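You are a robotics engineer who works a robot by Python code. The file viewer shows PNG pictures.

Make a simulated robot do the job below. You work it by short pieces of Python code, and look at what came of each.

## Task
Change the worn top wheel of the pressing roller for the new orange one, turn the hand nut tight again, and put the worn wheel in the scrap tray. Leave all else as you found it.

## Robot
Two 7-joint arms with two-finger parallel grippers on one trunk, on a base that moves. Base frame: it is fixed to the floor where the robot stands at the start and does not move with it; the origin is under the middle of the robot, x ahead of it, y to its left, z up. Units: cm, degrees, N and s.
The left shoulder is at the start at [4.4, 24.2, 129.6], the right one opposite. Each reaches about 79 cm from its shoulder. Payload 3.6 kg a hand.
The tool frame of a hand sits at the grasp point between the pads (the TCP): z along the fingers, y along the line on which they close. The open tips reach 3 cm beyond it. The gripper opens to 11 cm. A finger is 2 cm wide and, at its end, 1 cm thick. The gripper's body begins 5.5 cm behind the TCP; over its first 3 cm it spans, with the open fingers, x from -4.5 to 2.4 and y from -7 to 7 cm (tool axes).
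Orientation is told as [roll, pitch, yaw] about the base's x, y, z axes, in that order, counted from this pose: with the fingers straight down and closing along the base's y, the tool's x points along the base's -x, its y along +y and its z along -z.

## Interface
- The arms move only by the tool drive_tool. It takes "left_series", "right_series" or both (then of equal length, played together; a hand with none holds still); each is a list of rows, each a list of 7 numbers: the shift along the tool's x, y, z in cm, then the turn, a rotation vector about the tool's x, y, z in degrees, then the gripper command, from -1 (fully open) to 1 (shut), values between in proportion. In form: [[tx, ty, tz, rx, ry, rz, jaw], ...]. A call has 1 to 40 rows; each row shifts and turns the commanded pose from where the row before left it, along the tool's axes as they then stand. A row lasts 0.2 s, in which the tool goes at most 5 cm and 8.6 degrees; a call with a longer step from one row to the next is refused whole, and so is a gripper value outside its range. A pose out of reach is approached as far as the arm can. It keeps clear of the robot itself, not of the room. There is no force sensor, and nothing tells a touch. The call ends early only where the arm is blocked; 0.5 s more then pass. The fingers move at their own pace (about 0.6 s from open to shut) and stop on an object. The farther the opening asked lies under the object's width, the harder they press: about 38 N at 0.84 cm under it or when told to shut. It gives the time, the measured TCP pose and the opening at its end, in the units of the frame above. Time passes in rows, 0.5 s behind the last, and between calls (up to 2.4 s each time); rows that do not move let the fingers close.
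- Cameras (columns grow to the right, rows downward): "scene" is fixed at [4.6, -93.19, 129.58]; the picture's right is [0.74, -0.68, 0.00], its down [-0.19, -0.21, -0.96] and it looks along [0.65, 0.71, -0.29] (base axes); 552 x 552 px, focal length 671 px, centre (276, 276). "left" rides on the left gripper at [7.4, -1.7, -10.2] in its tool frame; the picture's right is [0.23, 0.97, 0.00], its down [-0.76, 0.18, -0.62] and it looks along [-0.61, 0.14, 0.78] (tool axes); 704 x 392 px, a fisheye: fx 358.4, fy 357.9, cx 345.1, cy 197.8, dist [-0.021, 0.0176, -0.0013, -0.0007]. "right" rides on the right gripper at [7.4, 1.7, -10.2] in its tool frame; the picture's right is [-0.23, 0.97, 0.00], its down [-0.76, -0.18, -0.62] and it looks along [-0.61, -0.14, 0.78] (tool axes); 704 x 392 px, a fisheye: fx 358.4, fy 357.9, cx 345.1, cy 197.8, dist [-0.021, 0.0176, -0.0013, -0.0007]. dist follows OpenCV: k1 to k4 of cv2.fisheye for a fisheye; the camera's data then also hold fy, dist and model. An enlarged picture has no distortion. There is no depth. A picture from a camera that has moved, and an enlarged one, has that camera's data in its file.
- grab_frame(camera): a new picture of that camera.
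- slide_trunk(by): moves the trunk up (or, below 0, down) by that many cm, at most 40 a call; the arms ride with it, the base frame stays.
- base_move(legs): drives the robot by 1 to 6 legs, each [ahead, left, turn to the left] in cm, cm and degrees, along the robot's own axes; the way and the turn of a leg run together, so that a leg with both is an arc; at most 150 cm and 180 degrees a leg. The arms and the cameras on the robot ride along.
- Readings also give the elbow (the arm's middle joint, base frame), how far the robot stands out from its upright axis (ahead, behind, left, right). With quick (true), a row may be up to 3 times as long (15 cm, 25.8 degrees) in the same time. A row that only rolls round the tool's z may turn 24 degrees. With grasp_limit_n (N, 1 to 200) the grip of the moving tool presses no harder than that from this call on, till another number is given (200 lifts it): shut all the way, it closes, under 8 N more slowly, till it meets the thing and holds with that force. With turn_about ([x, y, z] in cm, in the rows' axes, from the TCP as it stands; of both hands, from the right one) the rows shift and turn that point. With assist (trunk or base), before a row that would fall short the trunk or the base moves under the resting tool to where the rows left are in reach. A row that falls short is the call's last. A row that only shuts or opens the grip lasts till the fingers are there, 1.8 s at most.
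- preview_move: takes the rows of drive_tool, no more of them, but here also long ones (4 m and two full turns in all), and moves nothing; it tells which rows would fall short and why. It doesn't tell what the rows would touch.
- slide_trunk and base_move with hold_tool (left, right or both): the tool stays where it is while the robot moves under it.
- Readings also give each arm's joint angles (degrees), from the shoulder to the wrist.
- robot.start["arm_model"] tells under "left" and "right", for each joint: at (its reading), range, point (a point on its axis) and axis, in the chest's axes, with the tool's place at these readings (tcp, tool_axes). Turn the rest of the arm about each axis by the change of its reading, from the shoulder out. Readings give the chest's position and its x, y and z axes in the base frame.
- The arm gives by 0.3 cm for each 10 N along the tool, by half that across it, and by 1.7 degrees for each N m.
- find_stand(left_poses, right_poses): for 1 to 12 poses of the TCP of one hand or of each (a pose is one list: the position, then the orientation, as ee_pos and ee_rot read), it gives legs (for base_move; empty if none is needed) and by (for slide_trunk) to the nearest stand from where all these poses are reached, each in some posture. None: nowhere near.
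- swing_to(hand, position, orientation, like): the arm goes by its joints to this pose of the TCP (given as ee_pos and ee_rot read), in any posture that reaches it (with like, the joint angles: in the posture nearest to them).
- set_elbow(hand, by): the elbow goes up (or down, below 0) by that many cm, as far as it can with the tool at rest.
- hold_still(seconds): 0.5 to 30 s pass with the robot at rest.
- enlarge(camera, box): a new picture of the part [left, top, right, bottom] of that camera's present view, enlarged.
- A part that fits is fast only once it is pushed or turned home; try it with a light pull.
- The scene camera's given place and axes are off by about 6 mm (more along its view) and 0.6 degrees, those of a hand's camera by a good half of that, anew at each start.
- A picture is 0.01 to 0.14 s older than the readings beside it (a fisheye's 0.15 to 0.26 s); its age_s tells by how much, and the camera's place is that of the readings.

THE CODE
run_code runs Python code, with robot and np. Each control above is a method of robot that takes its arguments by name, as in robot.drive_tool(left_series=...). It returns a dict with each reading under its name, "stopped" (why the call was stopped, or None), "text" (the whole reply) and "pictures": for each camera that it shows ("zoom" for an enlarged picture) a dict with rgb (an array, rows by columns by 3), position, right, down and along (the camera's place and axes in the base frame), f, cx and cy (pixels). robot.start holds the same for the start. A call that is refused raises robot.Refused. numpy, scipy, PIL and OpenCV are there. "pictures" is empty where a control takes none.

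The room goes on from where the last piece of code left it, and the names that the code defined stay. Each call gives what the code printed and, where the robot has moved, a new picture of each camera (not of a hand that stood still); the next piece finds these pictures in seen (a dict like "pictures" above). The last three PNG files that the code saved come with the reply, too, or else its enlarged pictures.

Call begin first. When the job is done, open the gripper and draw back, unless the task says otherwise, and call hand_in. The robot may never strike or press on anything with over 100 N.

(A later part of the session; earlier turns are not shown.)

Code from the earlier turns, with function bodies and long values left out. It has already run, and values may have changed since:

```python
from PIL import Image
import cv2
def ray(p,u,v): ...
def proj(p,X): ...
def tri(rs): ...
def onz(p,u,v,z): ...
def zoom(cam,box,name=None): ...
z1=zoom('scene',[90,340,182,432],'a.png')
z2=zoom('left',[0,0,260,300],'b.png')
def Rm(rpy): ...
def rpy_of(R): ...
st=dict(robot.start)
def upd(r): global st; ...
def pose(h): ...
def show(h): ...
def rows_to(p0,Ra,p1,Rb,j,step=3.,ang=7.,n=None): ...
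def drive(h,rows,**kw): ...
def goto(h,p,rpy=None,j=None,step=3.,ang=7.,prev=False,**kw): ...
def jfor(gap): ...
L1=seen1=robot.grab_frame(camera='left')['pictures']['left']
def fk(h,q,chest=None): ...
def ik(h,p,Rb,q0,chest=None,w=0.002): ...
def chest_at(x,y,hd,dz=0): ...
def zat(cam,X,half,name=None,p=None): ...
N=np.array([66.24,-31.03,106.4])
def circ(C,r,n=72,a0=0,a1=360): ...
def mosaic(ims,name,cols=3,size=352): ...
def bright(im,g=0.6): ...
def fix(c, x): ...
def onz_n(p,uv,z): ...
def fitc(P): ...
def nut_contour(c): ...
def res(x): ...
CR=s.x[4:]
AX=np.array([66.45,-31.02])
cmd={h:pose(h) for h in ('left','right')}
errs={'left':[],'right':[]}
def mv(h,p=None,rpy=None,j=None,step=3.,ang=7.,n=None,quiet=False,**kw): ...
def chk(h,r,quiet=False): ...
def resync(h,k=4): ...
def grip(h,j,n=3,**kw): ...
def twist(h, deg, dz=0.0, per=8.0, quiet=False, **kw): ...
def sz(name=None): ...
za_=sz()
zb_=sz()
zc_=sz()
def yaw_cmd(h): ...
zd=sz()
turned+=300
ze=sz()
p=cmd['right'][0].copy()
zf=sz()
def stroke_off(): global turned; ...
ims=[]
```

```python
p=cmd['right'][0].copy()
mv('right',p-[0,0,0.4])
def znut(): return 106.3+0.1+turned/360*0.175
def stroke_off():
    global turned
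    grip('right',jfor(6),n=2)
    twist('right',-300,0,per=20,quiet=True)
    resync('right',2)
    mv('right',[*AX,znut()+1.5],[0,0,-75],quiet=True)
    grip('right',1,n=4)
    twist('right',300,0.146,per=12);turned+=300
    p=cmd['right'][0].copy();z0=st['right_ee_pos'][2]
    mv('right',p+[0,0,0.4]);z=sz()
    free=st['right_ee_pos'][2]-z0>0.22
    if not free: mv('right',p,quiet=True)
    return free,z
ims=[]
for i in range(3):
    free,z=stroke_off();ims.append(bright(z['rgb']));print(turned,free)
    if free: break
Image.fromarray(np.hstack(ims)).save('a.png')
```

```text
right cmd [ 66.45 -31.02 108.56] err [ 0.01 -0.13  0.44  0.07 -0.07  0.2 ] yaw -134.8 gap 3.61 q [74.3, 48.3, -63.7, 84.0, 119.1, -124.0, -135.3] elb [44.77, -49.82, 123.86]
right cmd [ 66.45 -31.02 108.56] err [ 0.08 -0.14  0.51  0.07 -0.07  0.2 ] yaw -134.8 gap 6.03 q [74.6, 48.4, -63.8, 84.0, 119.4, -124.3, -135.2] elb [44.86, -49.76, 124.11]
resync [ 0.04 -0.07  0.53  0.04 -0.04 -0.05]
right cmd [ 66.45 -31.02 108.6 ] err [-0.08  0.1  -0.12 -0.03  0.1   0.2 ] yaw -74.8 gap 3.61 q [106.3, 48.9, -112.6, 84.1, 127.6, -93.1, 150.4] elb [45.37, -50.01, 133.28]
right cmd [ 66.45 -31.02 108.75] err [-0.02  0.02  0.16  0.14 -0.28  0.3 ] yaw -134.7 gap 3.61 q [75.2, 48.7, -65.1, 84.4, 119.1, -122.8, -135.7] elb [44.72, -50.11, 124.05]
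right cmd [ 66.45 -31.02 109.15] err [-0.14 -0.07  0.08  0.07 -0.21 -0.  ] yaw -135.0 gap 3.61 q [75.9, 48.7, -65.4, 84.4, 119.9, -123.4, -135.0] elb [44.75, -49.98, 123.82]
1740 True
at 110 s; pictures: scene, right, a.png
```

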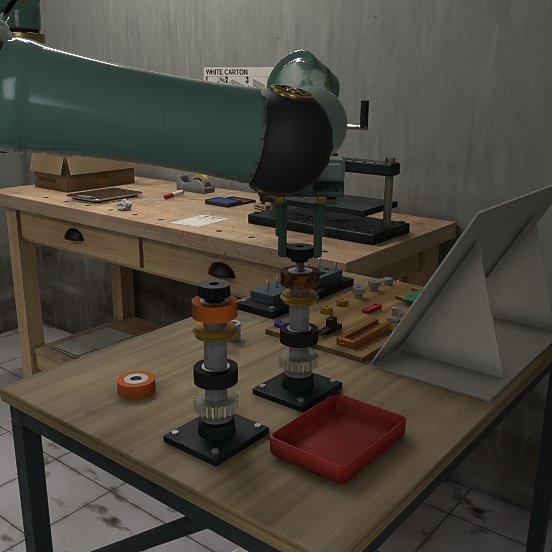

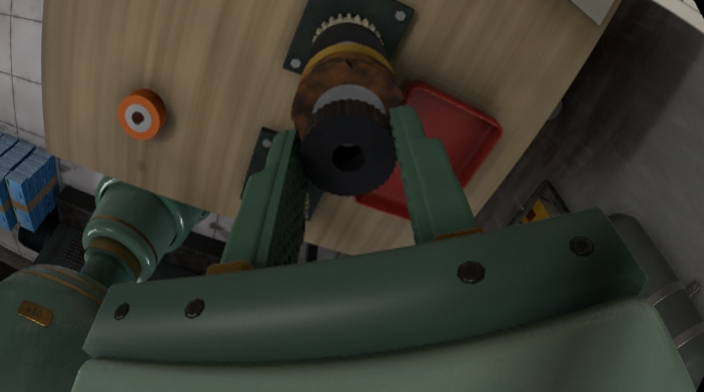

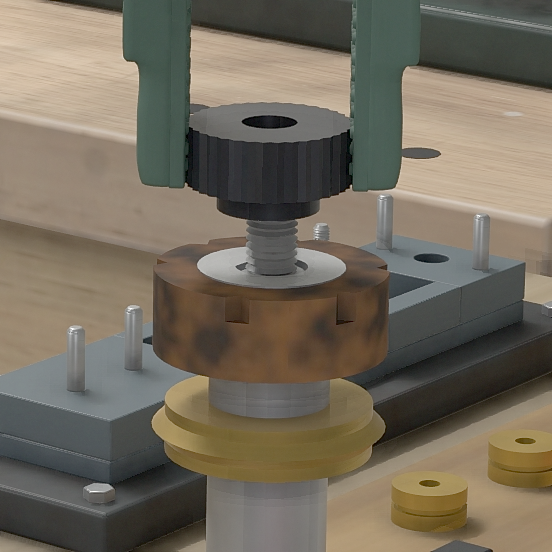

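```python
nut_off_pose=(pose('right')[0].copy(),cmd['right'][0].copy())
mv('right',[*AX,113],step=1.0)
za_=sz('a.png')
twist('right',-180,0,per=15)
zb_=sz('b.png')
print(robot.set_elbow(hand='right',by=8)['text'])
```

```text
right cmd [ 66.45 -31.02 113.  ] err [-0.02  0.08  0.05  0.07 -0.21 -0.  ] yaw -135.0 gap 3.61 q [81.5, 48.9, -66.9, 84.2, 126.4, -128.7, -131.1] elb [45.04, -49.98, 126.12]
right cmd [ 66.45 -31.02 113.  ] err [-0.07 -0.06  0.11  0.   -0.28  0.2 ] yaw 45.2 gap 3.61 q [99.7, 50.4, -97.1, 83.7, 128.0, -106.8, 36.9] elb [45.1, -50.48, 132.85]
clock: 116.0
left_ee_pos: [45.94, 6.07, 121.81]
left_ee_rot: [-0.2, 0.0, -64.8]
left_finger_gap: 10.99
left_joint angles: [108.0, 26.2, -89.8, 102.4, 142.3, -114.6, 34.7]
left_elbow: [29.64, 29.94, 138.33]
right_ee_pos: [66.48, -31.1, 112.98]
right_ee_rot: [0.1, 0.1, 45.3]
right_finger_gap: 3.61
right_joint angles: [120.1, 43.9, -131.1, 83.4, 137.1, -85.1, 23.5]
right_elbow: [44.77, -48.56, 140.32]
trunk travel left (down, up): [-42.1, 34.2]
robot x, y, heading: [7.77, -12.61, 15.0]
stands out: [58.0, 31.9, 40.9, 52.0]
chest position: [9.79, -12.02, 131.03]
chest axes: [[0.9638, 0.2597, -0.0605], [-0.2601, 0.9656, 0.0005], [0.0586, 0.0153, 0.9982]]
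at 116 s; pictures: scene, right, a.png, b.png
```

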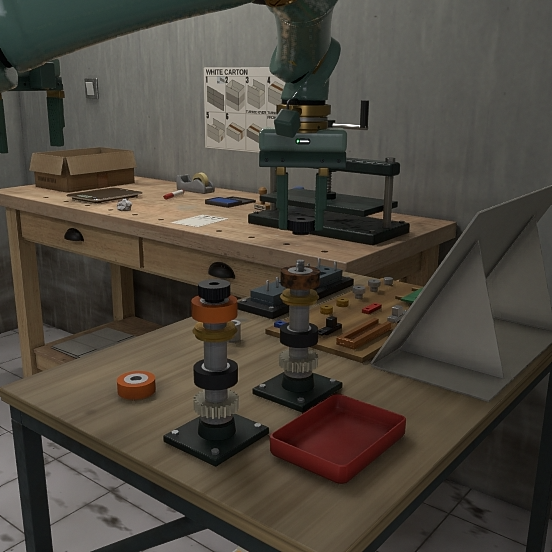

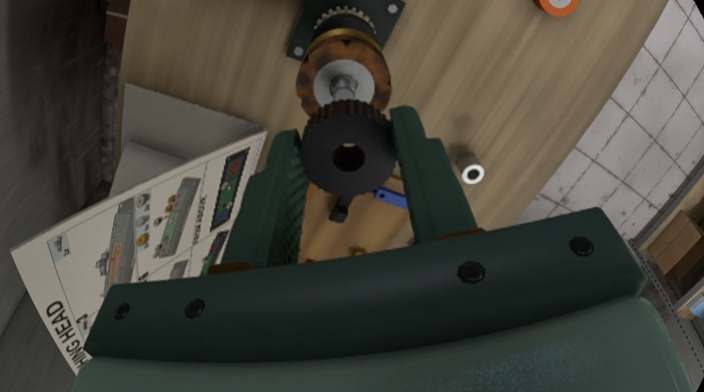

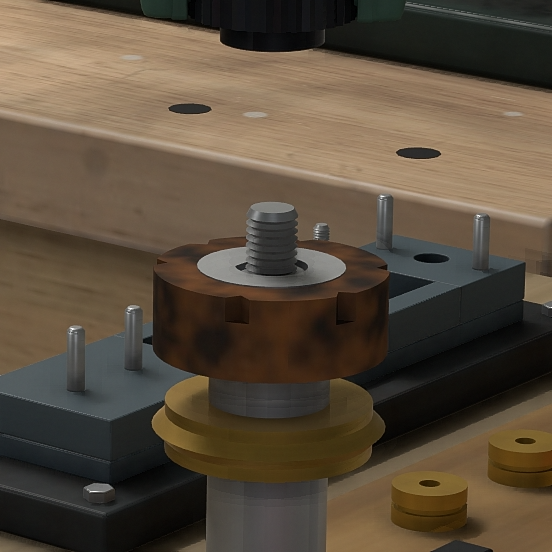

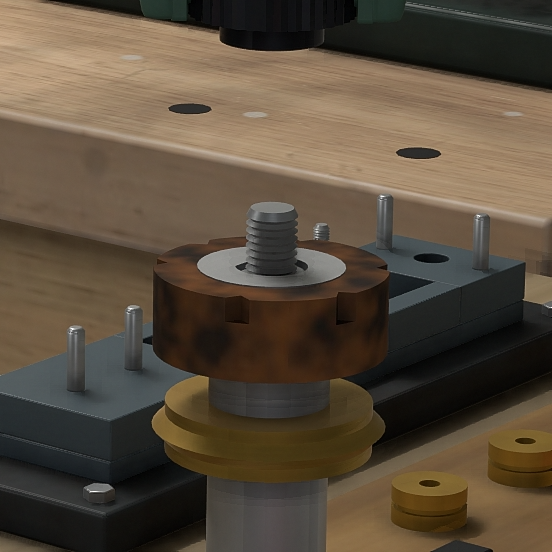

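```python
def clear(h='right'):
    p,Rt,pts=fk(h,st[h+'_joint angles'])
    segs=[(pts[1],pts[3]),(pts[3],pts[5]),(pts[5],p-5*Rt[:,2])]
    out=[]
    for C in ([49.5,-33.5],AX):
        d=[]
        for a,b in segs:
            P=a+(b-a)*np.linspace(0,1,30)[:,None]
            d.append(np.hypot(np.maximum(np.hypot(*(P[:,:2]-C).T)-2.7,0),np.maximum(P[:,2]-106.4,0)).min())
        out.append(d)
    print('clear',np.array(out).round(1).tolist())
NS=np.array([60.,-14.])
mv('right',[*NS,113],[0,0,45]);clear()
mv('right',[*NS,100]);clear()
mv('right',[*NS,92]);clear()
resync('right',3)
mv('right',[*NS,91],[0,0,45])
zs=zat('scene',[*NS,88],46,'a.png')
```

```text
right cmd [ 60. -14. 113.] err [-0.11  0.06  0.06  0.    0.    0.3 ] yaw 45.3 gap 3.61 q [117.6, 26.1, -121.5, 89.5, 137.2, -84.4, 47.8] elb [47.15, -38.74, 140.14]
clear [[32.1, 30.3, 22.8], [38.5, 30.1, 19.7]]
right cmd [ 60. -14. 100.] err [-0.02  0.06  0.06  0.    0.    0.3 ] yaw 45.3 gap 3.61 q [101.9, 24.0, -123.3, 85.5, 121.0, -71.8, 46.1] elb [49.08, -37.21, 132.59]
clear [[26.1, 20.5, 19.5], [30.6, 19.9, 15.7]]
right cmd [ 60. -14.  92.] err [-0.24  0.2   0.08  0.    0.    0.3 ] yaw 45.3 gap 3.61 q [91.1, 20.6, -124.4, 77.3, 113.6, -64.6, 42.8] elb [49.43, -35.56, 127.3]
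clear [[21.0, 14.9, 19.5], [25.9, 15.2, 15.7]]
resync [-0.12  0.11  0.07  0.    0.    0.3 ]
right cmd [ 60. -14.  91.] err [-0.09 -0.1  -0.08  0.    0.14 -0.2 ] yaw 44.8 gap 3.61 q [89.5, 20.2, -124.3, 75.6, 113.1, -63.9, 42.3] elb [49.32, -35.51, 126.36]
at 121 s; pictures: scene, right, a.png
```

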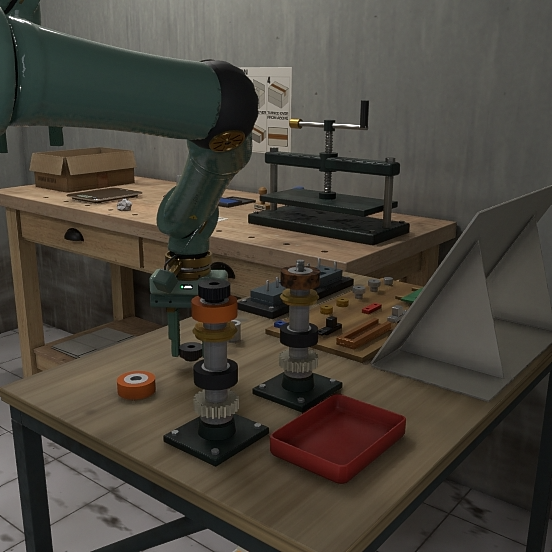

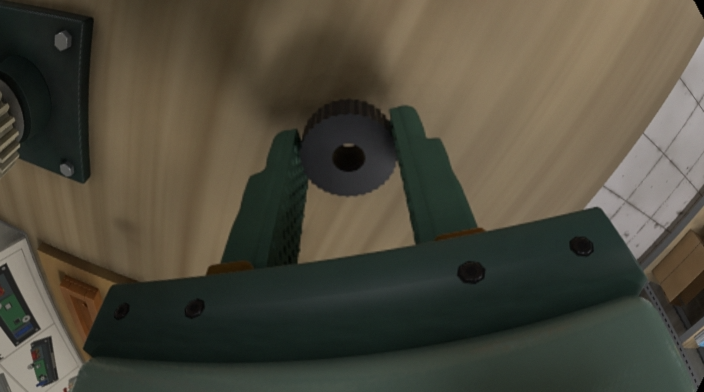

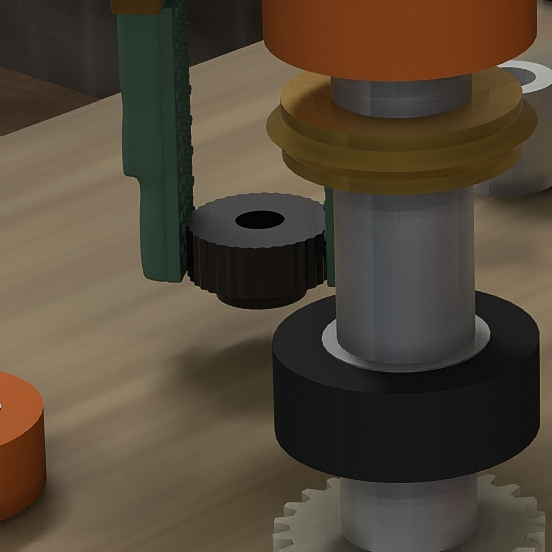

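```python
box=[147,316,239,408]
def gray(z): return cv2.cvtColor(z['rgb'],cv2.COLOR_RGB2GRAY).astype(np.float32)
def track(z,T):
    m=cv2.matchTemplate(gray(z),T,cv2.TM_CCOEFF_NORMED);_,v,_,(x,y)=cv2.minMaxLoc(m)
    sub=lambda a,b,c:0.5*(a-c)/(a-2*b+c)
    return np.array([x+sub(*m[y,x-1:x+2]),y+sub(*m[y-1:y+2,x]),v])
z0=zoom('scene',box);u,v=proj(z0,[*NS,89.4])[0].astype(int);T=gray(z0)[v-35:v+50,u-55:u+55]
last=track(z0,T);print(last)
zc=91
for i in range(9):
    zc-=0.25 if i else 0.5
    mv('right',[*NS,zc],quiet=True);z=zoom('scene',box);t=track(z,T);print(zc,st['right_ee_pos'],t,t[1]-last[1])
    if t[1]-last[1]<4: break
    last=t
Image.fromarray(z['rgb']).save('a.png')
```

```text
[224.   150.99   1.  ]
90.5 [60.0, -14.01, 90.59] [226.89 167.98   0.99] 16.99139404296875
90.25 [59.97, -14.03, 90.36] [225.5  175.89   0.98] 7.9048614501953125
90.0 [59.96, -13.97, 90.06] [225.49 185.81   0.98] 9.924560546875
89.75 [60.0, -13.95, 89.75] [225.46 197.01   0.97] 11.19342041015625
89.5 [60.15, -14.06, 89.6] [229.76 199.93   0.97] 2.924224853515625
at 124 s; pictures: scene, right, a.png
```

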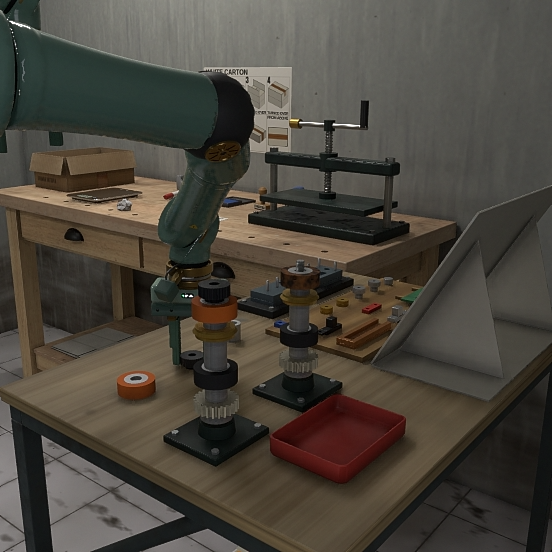

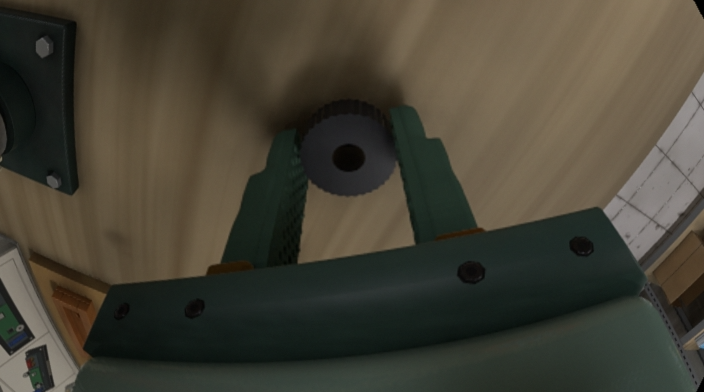

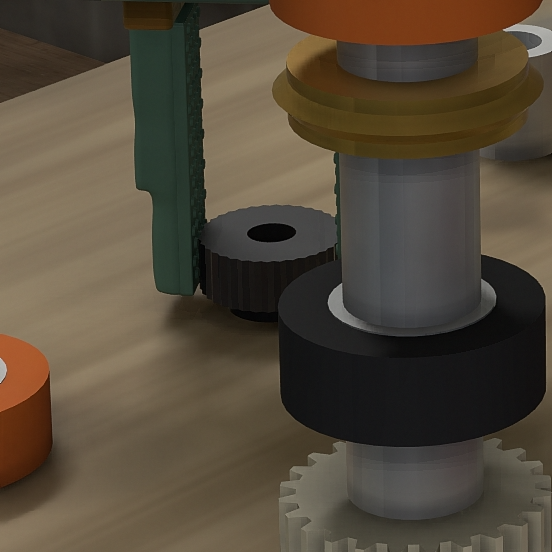

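```python
nut_ref=zoom('right',[280,85,420,225]);nut_ref['tcp']=pose('right')
mv('right',[*NS,89.6],quiet=True)
grip('right',jfor(4.2),n=2);grip('right',jfor(7),n=2)
nut_ref2=zoom('right',[280,85,420,225]);nut_ref2['tcp']=pose('right')
mv('right',[*NS,95],step=1.5)
zn=zat('right',[*NS,88.1],60,'a.png')
mv('right',[*NS,113]);clear()
mv('right',[*AX,113],[0,0,45],j=jfor(8.5));clear()
resync('right',3)
mv('right',[*AX,110],[0,0,45])
zw=zat('right',[*AX,104.2],70,'b.png')
```

```text
right cmd [ 60.  -14.   89.6] err [ 0.09  0.03 -0.14  0.    0.14 -0.2 ] yaw 44.8 gap 4.2 q [87.3, 19.4, -124.0, 73.1, 112.3, -63.0, 41.1] elb [48.91, -34.68, 125.35]
right cmd [ 60.  -14.   89.6] err [ 0.02  0.04  0.06  0.    0.14 -0.2 ] yaw 44.8 gap 7.02 q [87.4, 19.5, -124.0, 73.3, 112.3, -63.1, 41.1] elb [48.81, -34.77, 125.5]
right cmd [ 60. -14.  95.] err [-0.12 -0.01  0.06  0.07  0.07 -0.2 ] yaw 44.8 gap 7.02 q [94.1, 22.5, -122.9, 80.4, 115.5, -68.0, 44.6] elb [49.25, -36.27, 129.16]
right cmd [ 60. -14. 113.] err [ 0.01 -0.11 -0.01  0.07  0.07 -0.2 ] yaw 44.8 gap 7.02 q [114.4, 27.5, -117.6, 89.2, 135.1, -87.4, 50.1] elb [47.68, -39.37, 139.43]
clear [[31.5, 29.8, 22.6], [37.5, 29.7, 19.4]]
right cmd [ 66.45 -31.02 113.  ] err [-0.13 -0.2  -0.03  0.07  0.21 -0.2 ] yaw 44.8 gap 8.53 q [112.8, 48.2, -116.9, 83.7, 133.1, -95.2, 30.1] elb [44.75, -50.01, 136.67]
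clear [[31.9, 28.2, 18.5], [39.9, 25.6, 11.6]]
resync [-0.08 -0.11  0.01  0.07  0.12 -0.2 ]
right cmd [ 66.45 -31.02 110.  ] err [-0.04  0.07  0.05  0.07  0.21 -0.2 ] yaw 44.8 gap 8.53 q [109.0, 48.0, -116.7, 83.8, 129.4, -91.2, 29.3] elb [45.3, -49.7, 135.35]
at 132 s; pictures: scene, right, a.png, b.png
```

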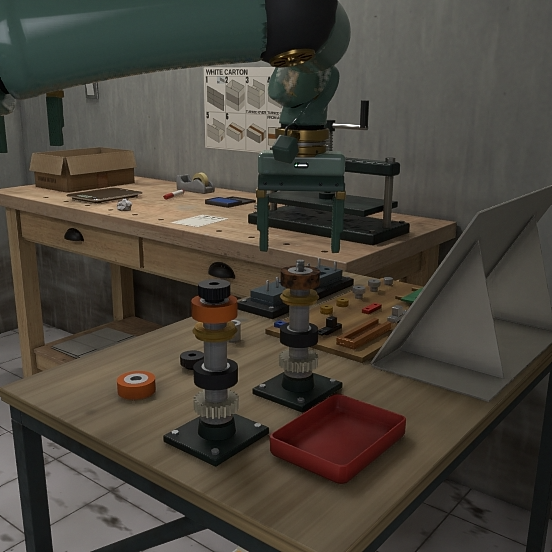

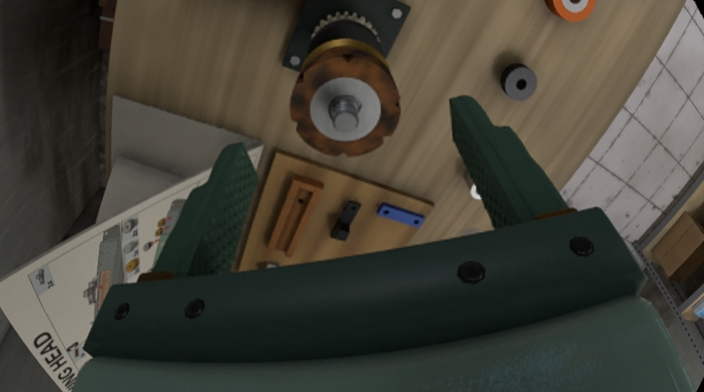

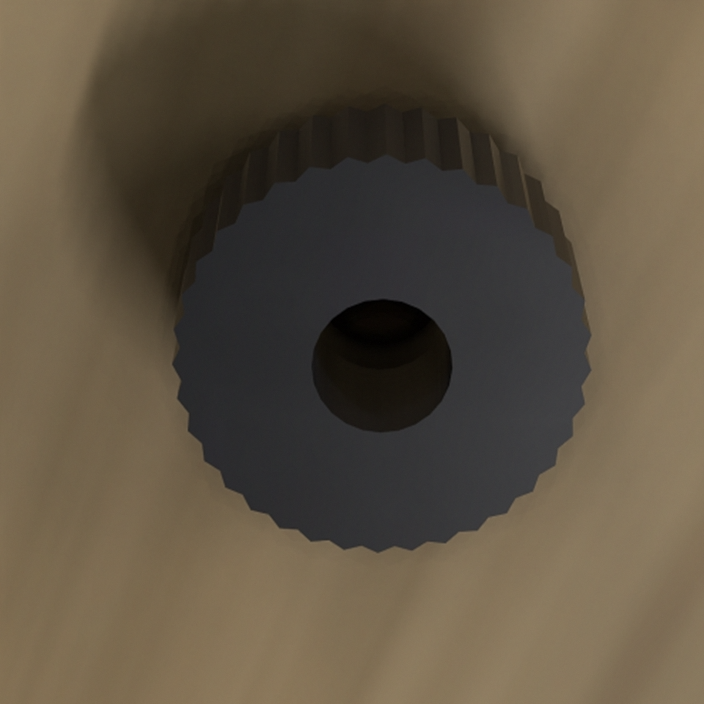

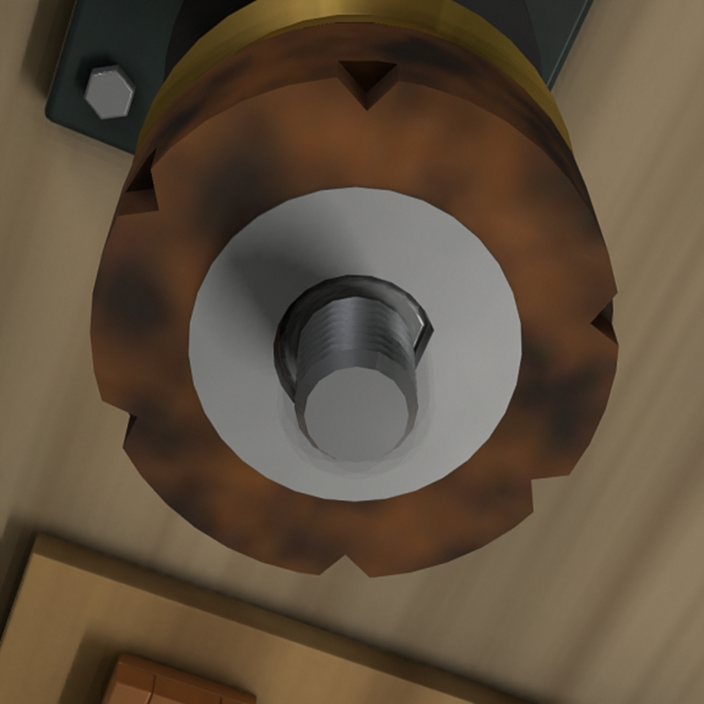

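```python
def rectify(p,C,half,z,res=100,cr=None):
    # top view: x to the right, y up
    pp=fix(p,CR) if cr is None else fix(p,cr)
    n=int(2*half*res);g=(np.arange(n)-n/2)/res
    X,Y=np.meshgrid(C[0]+g,C[1]-g)
    uv=proj(pp,np.stack([X.ravel(),Y.ravel(),np.full(X.size,z)],1)).astype(np.float32)
    return cv2.remap(p['rgb'],uv[:,0].reshape(n,n),uv[:,1].reshape(n,n),cv2.INTER_CUBIC)
twist('right',-115,0,per=15)
zw2=zat('right',[*AX,104.2],58,'b.png')
Image.fromarray(np.hstack([rectify(zw,AX,2,104.2,200),rectify(zw2,AX,2,104.2,200)])).save('a.png')
```

```text
right cmd [ 66.45 -31.02 110.  ] err [ 0.25  0.01 -0.11  0.25  0.2  -0.2 ] yaw -70.2 gap 8.53 q [114.3, 45.3, -126.5, 83.0, 132.5, -84.5, 139.8] elb [45.18, -48.79, 137.24]
at 134 s; pictures: scene, right, b.png, a.png
```

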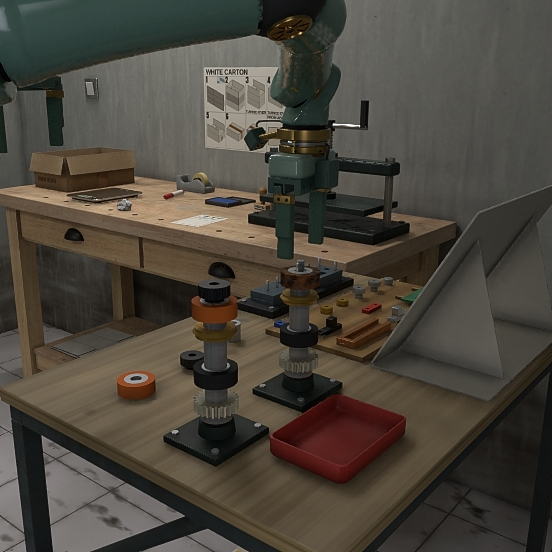

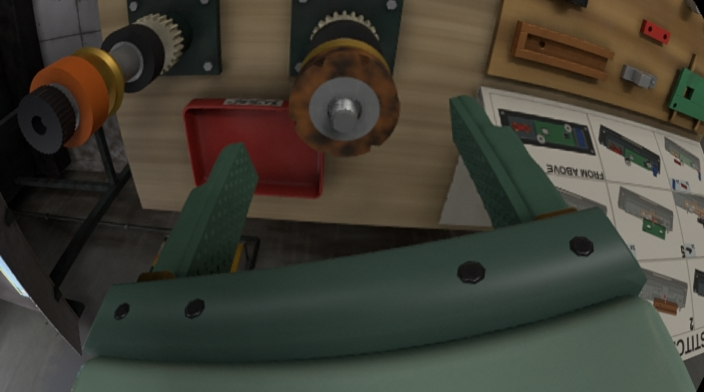

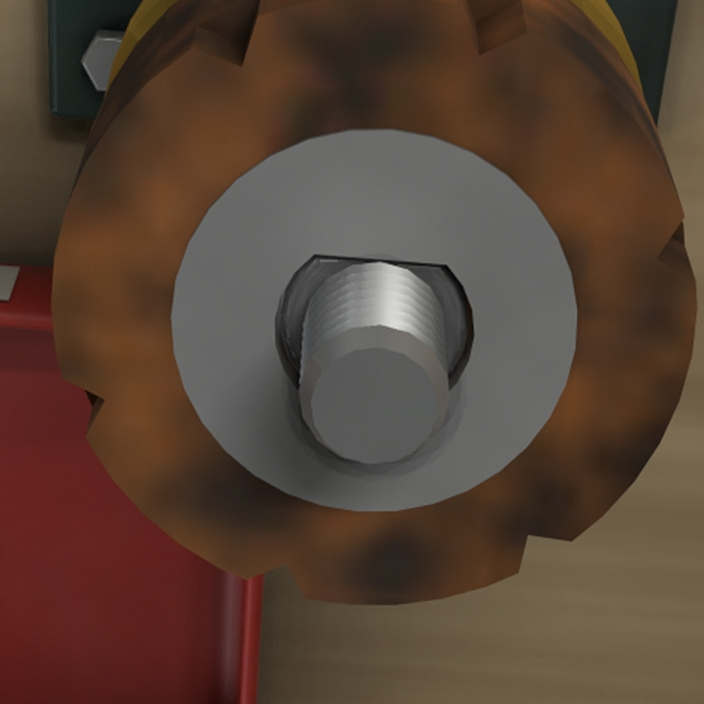

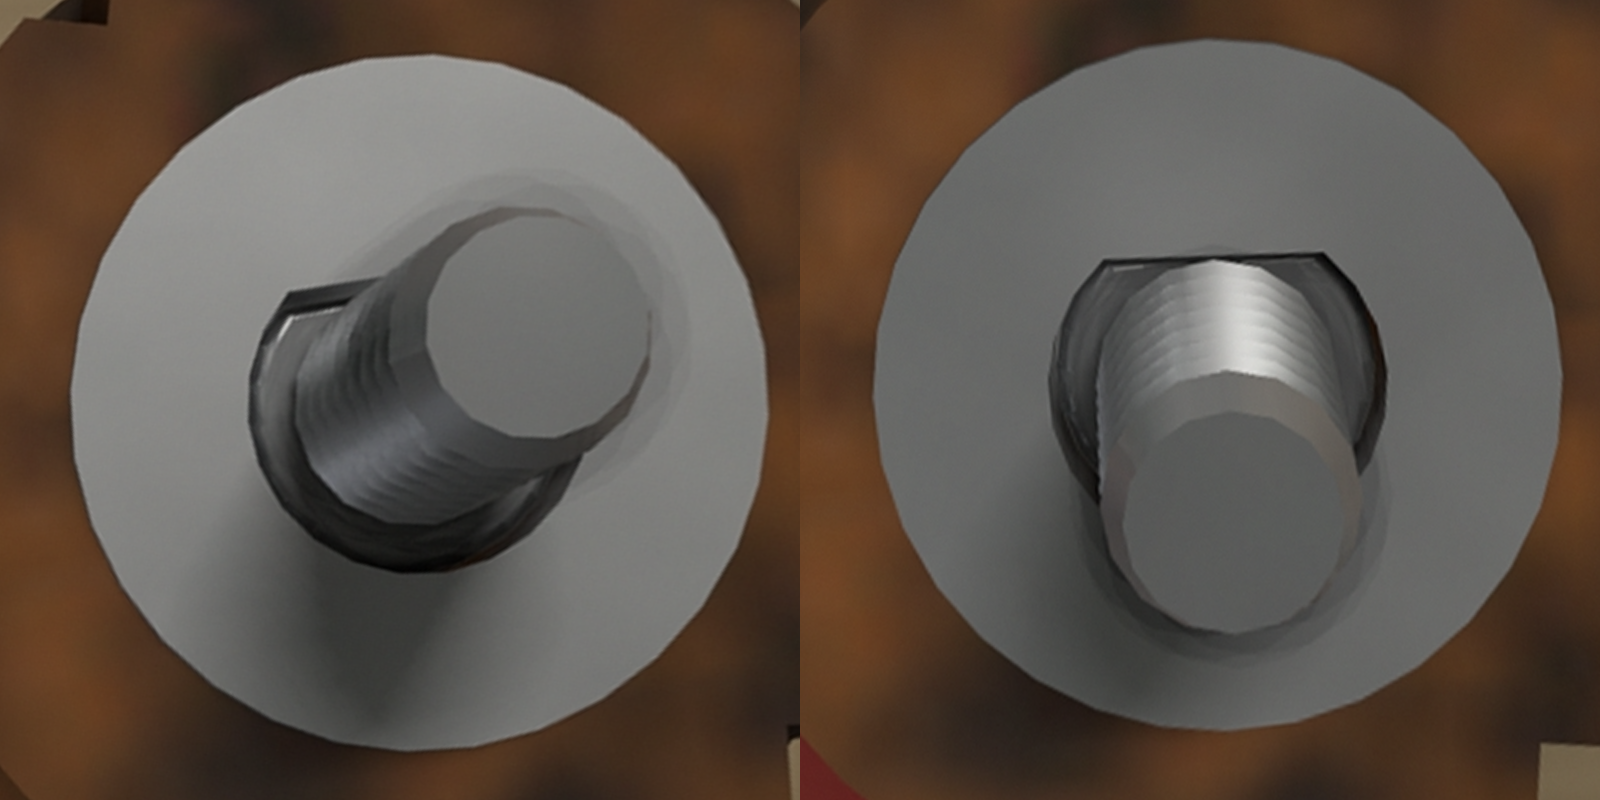

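```python
zw3=zat('right',[*AX,104.2],58)
print({k:v for k,v in zw2.items() if k not in('rgb',)});print({k:v for k,v in zw3.items() if k not in('rgb',)})
Image.fromarray(np.hstack([rectify(z,AX,3,104.2,100) for z in (zw,zw2,zw3)])).save('a.png')
```

```text
{'position': array([ 65.77, -23.48, 120.11]), 'right': array([ 0.99,  0.12, -0.  ]), 'down': array([ 0.09, -0.78,  0.62]), 'along': array([ 0.07, -0.62, -0.78]), 'f': 2007.4, 'cx': 376.5, 'cy': 832.1, 'age_s': 0.221, 'tcp': (array([ 66.7 , -31.01, 109.89]), array([[-0.34,  0.94, -0.  ],
       [ 0.94,  0.34,  0.  ],
       [ 0.01, -0.  , -1.  ]]))}
{'position': array([ 65.77, -23.48, 120.11]), 'right': array([ 0.99,  0.12, -0.  ]), 'down': array([ 0.09, -0.78,  0.62]), 'along': array([ 0.07, -0.62, -0.78]), 'f': 2007.4, 'cx': 376.5, 'cy': 832.1, 'age_s': 0.221, 'tcp': (array([ 66.7 , -31.01, 109.89]), array([[-0.34,  0.94, -0.  ],
       [ 0.94,  0.34,  0.  ],
       [ 0.01, -0.  , -1.  ]]))}
at 134 s; pictures: a.png
```

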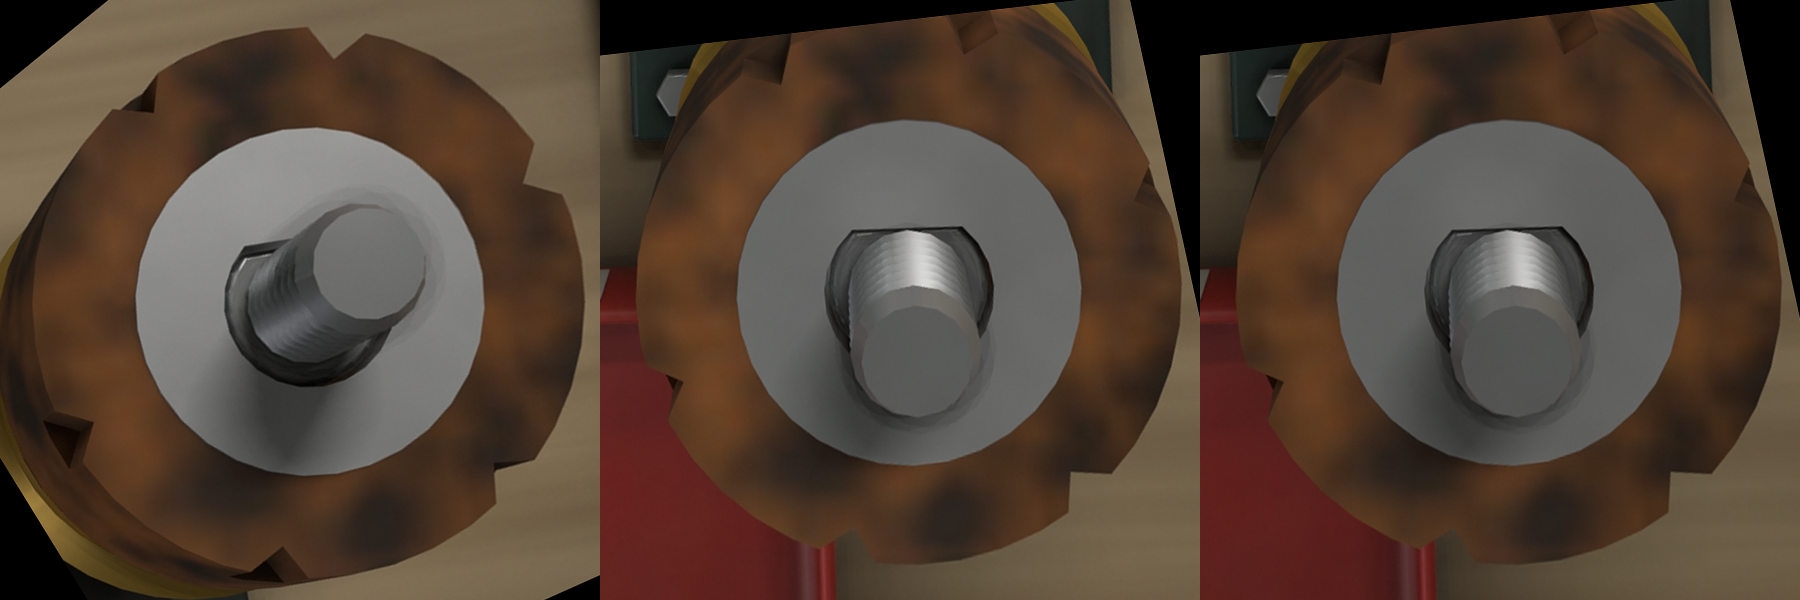

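```python
def rest(h='right',s=0.6):
    r=upd(robot.hold_still(seconds=s));chk(h,r,True)
rest()
zw3=zat('right',[*AX,104.2],58)
Image.fromarray(np.hstack([rectify(z,AX,2,104.2,200) for z in (zw,zw3)])).save('a.png')
show('right')
```

```text
right [66.56, -31.05, 109.97] [0.1, 0.3, -70.0] gap 8.53 q [114.4, 45.4, -126.4, 83.3, 132.4, -84.5, 139.7] elb [45.1, -48.64, 137.31] t 134.2
at 134 s; pictures: scene, a.png
```

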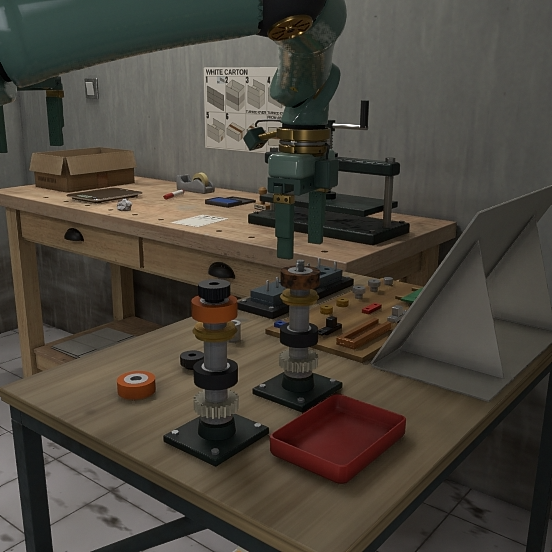

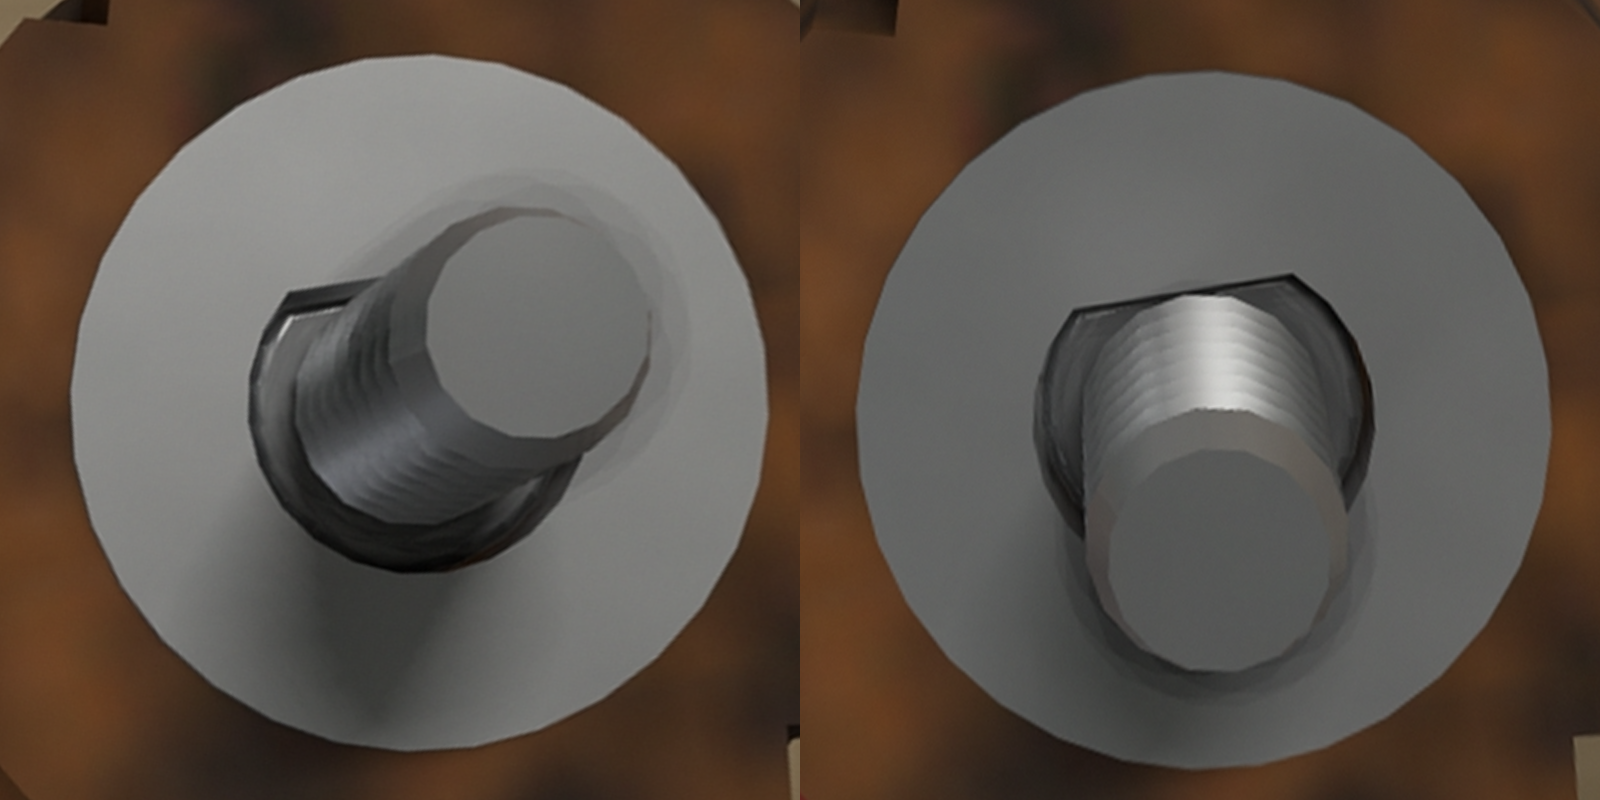

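```python
zc_new={'position':L1['position'],'right':L1['right'],'down':L1['down'],'along':L1['along']}
a=onz(z1,249,241,88.0);b=onz(z1,302,239.5,88.0);c=onz(z1,276.5,230.5,88.0)
print(a,b,c,np.degrees(np.arctan2(*((a+b)/2-c)[[1,0]])),np.degrees(np.arctan2(*(b-a)[[1,0]])))
print(proj(z2,[48.8,-15.5,88]))
Image.fromarray(rectify(z2,[48.8,-15.5],3,88,100,cr=np.zeros(6))).save('a.png')
```

```text
[ 48.33 -15.11  88.  ] [ 49.3  -15.89  88.  ] [ 49.11 -15.05  88.  ] -123.66721243447627 -38.751149564392435
[[642.56 169.48]]
at 134 s; pictures: a.png
```

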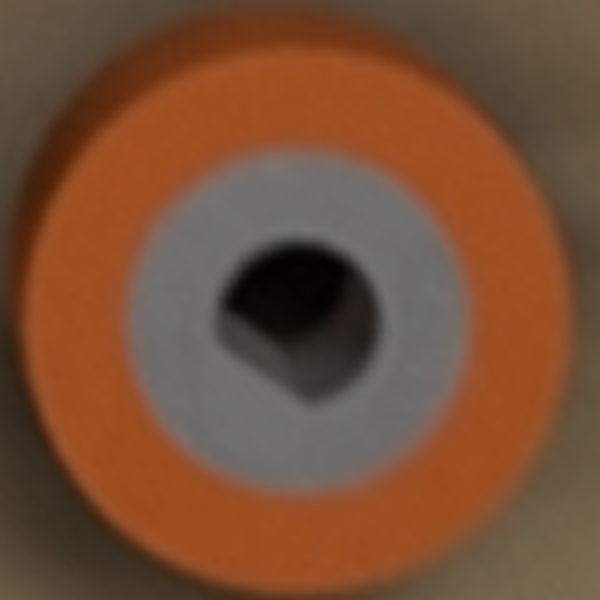

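```python
twist('right',115,0,per=15);rest()
resync('right',2)
mv('right',[*AX,107.5],[0,0,45],step=1.2);rest();resync('right',2)
mv('right',[*AX,105.7],[0,0,45],step=1.0);rest()
RB=[250,60,450,260]
ref_open=zoom('right',RB);ref_open['tcp']=pose('right')
s_open=sz()
grip('right',1,n=5);rest()
ref_w=zoom('right',RB,'b.png');ref_w['tcp']=pose('right')
s_w=sz()
Image.fromarray(np.hstack([bright(z['rgb']) for z in (s_open,s_w)])).save('a.png')
```

```text
right cmd [ 66.45 -31.02 110.  ] err [ 0.11 -0.01  0.02 -0.14 -0.14  0.1 ] yaw 45.1 gap 8.53 q [100.4, 49.7, -103.4, 83.4, 125.5, -99.2, 33.1] elb [45.25, -50.47, 132.62]
resync [ 0.07  0.    0.07 -0.14 -0.14 -0.  ]
right cmd [ 66.45 -31.02 107.5 ] err [-0.07 -0.01 -0.08  0.28  0.28 -0.2 ] yaw 44.8 gap 8.53 q [97.0, 50.0, -102.0, 83.3, 123.0, -97.0, 32.4] elb [45.08, -50.1, 130.81]
resync [-0.08  0.   -0.07  0.25  0.25 -0.2 ]
right cmd [ 66.45 -31.02 105.7 ] err [ 0.15 -0.08 -0.15 -0.21 -0.07  0.  ] yaw 45.0 gap 8.53 q [94.8, 49.6, -101.9, 82.7, 120.4, -94.8, 31.6] elb [45.41, -49.78, 130.21]
right cmd [ 66.45 -31.02 105.7 ] err [ 0.14 -0.06 -0.12  0.    0.    0.  ] yaw 45.0 gap 5.3 q [94.8, 49.6, -101.8, 82.6, 120.7, -94.8, 31.4] elb [45.41, -49.78, 130.21]
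at 142 s; pictures: scene, right, b.png, a.png
```

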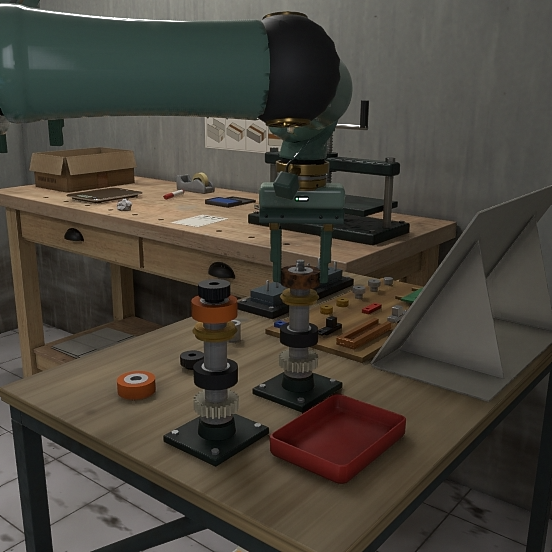

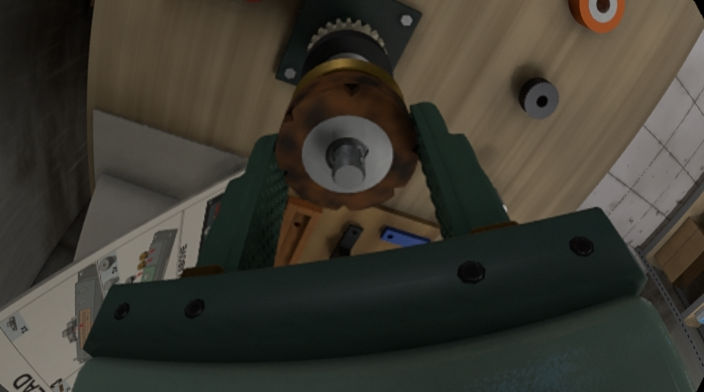

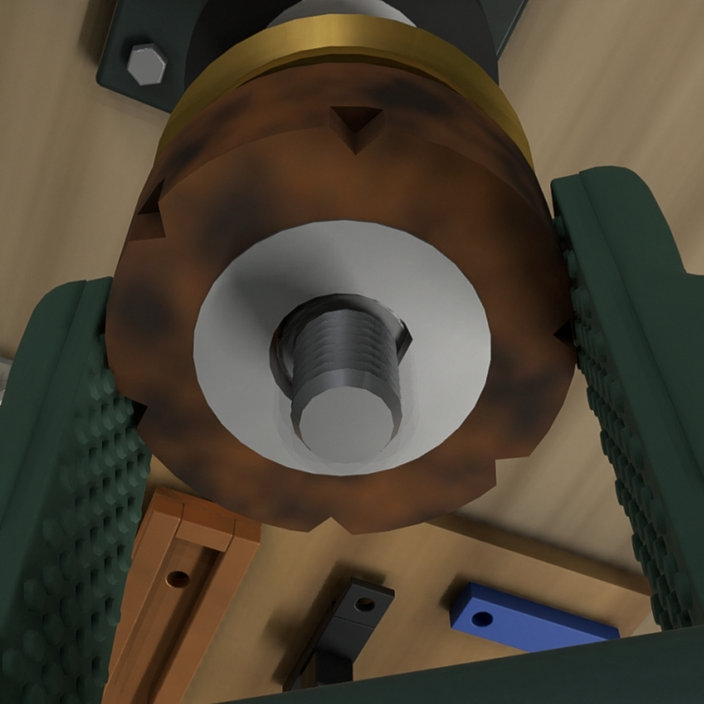

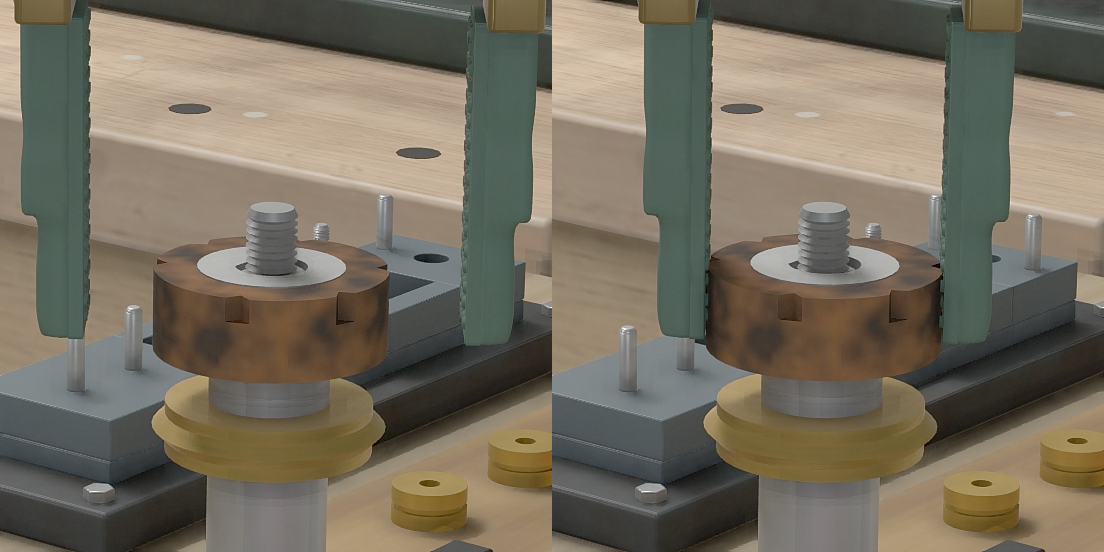

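```python
c0=np.array([AX[0]-0.08,AX[1]+0.06])
mv('right',[*c0,105.7])
mv('right',[*c0,106.7],step=0.25);s1=sz()
ok=abs(errs['right'][-1][2])<0.4
if ok:
    mv('right',[*c0,108.2],step=0.3);rest();s2=sz()
    ref_w2=zoom('right',RB);ref_w2['tcp']=pose('right')
    mv('right',[*c0,109.7],step=0.5);rest();s3=sz()
    ref_w3=zoom('right',RB,'b.png');ref_w3['tcp']=pose('right')
    Image.fromarray(np.hstack([bright(z['rgb']) for z in (s1,s2,s3)])).save('a.png')
```

```text
right cmd [ 66.37 -30.96 105.7 ] err [ 0.18 -0.11 -0.17 -0.07 -0.07 -0.  ] yaw 45.0 gap 5.3 q [94.8, 49.6, -101.9, 82.9, 120.5, -94.7, 31.6] elb [45.41, -49.78, 130.21]
right cmd [ 66.37 -30.96 106.7 ] err [ 0.2  -0.01 -0.16 -0.07 -0.07 -0.  ] yaw 45.0 gap 5.3 q [95.9, 49.9, -101.8, 83.4, 121.6, -96.1, 32.4] elb [45.42, -50.27, 130.37]
right cmd [ 66.37 -30.96 108.2 ] err [ 0.06 -0.05  0.    0.    0.    0.  ] yaw 45.0 gap 5.3 q [97.6, 50.1, -101.6, 83.7, 123.5, -98.3, 33.3] elb [45.02, -50.32, 131.2]
right cmd [ 66.37 -30.96 109.7 ] err [ 0.09 -0.13 -0.05 -0.07  0.07 -0.  ] yaw 45.0 gap 5.3 q [99.4, 50.2, -101.4, 83.8, 125.4, -100.5, 34.2] elb [45.04, -50.31, 131.73]
at 147 s; pictures: scene, right, b.png, a.png
```

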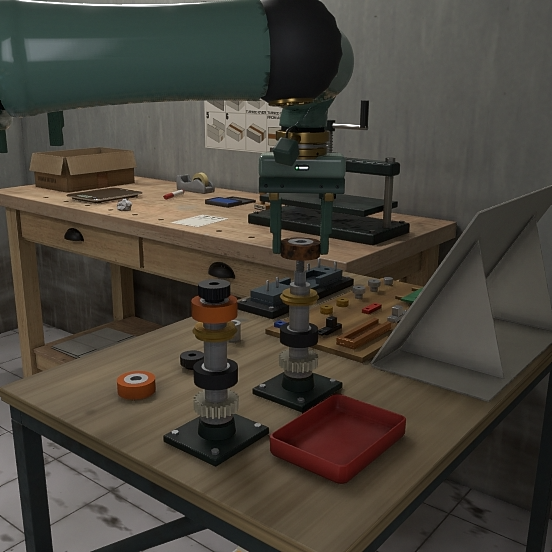

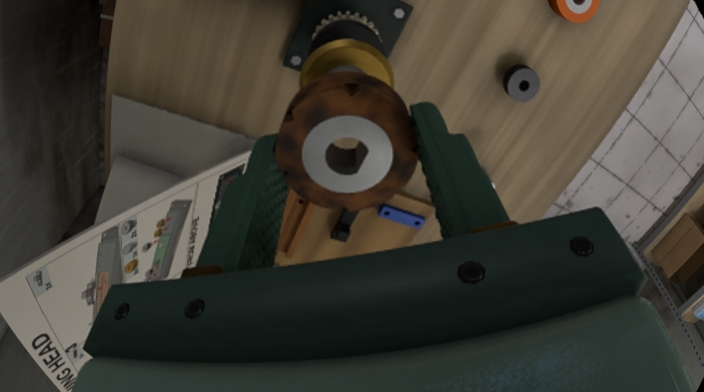

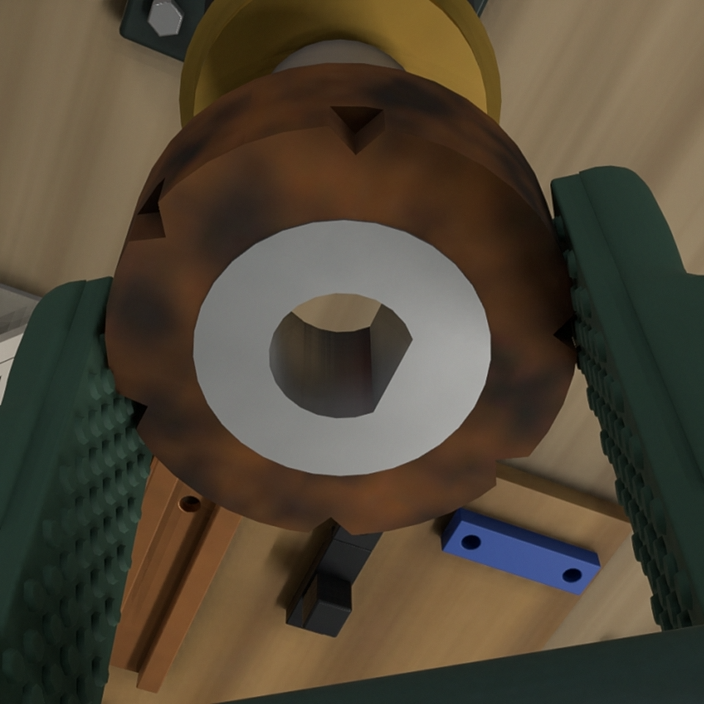

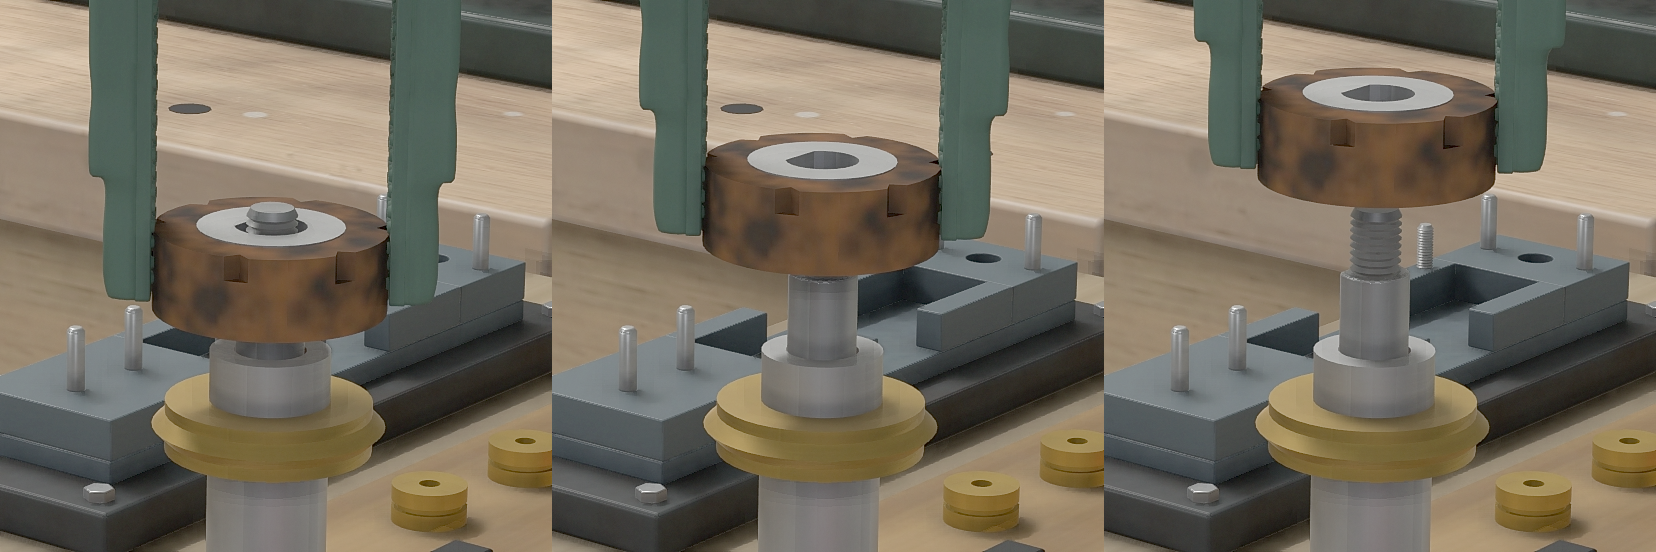

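```python
mv('right',[*c0,114],step=2)
TS=np.array([59.8,-44.9])
print(goto('right',[*TS,114],[0,0,98.5],prev=True))
mv('right',[*TS,114],[0,0,98.5]);clear()
print(goto('right',[*TS,90],[0,0,98.5],prev=True))
mv('right',[*TS,102],step=2.5);clear();rest()
```

```text
right cmd [ 66.37 -30.96 114.  ] err [ 0.15  0.01 -0.05 -0.14 -0.    0.  ] yaw 45.0 gap 5.3 q [104.3, 50.0, -101.1, 83.4, 130.9, -106.6, 36.6] elb [45.11, -50.37, 133.69]
every row is in reach
right cmd [ 59.8 -44.9 114. ] err [ 0.08 -0.14 -0.05 -0.07 -0.21  0.3 ] yaw 98.8 gap 5.3 q [99.1, 76.5, -91.4, 100.1, 129.6, -114.5, -22.2] elb [35.32, -60.87, 130.99]
clear [[34.3, 29.1, 17.8], [46.6, 29.5, 18.0]]
every row is in reach
right cmd [ 59.8 -44.9 102. ] err [ 0.14  0.11 -0.13 -0.05 -0.31  0.2 ] yaw 98.7 gap 5.3 q [89.0, 74.6, -100.1, 98.0, 112.8, -89.8, -33.0] elb [36.1, -60.1, 128.54]
clear [[32.5, 19.3, 12.8], [44.6, 19.3, 12.6]]
at 152 s; pictures: scene, right
```

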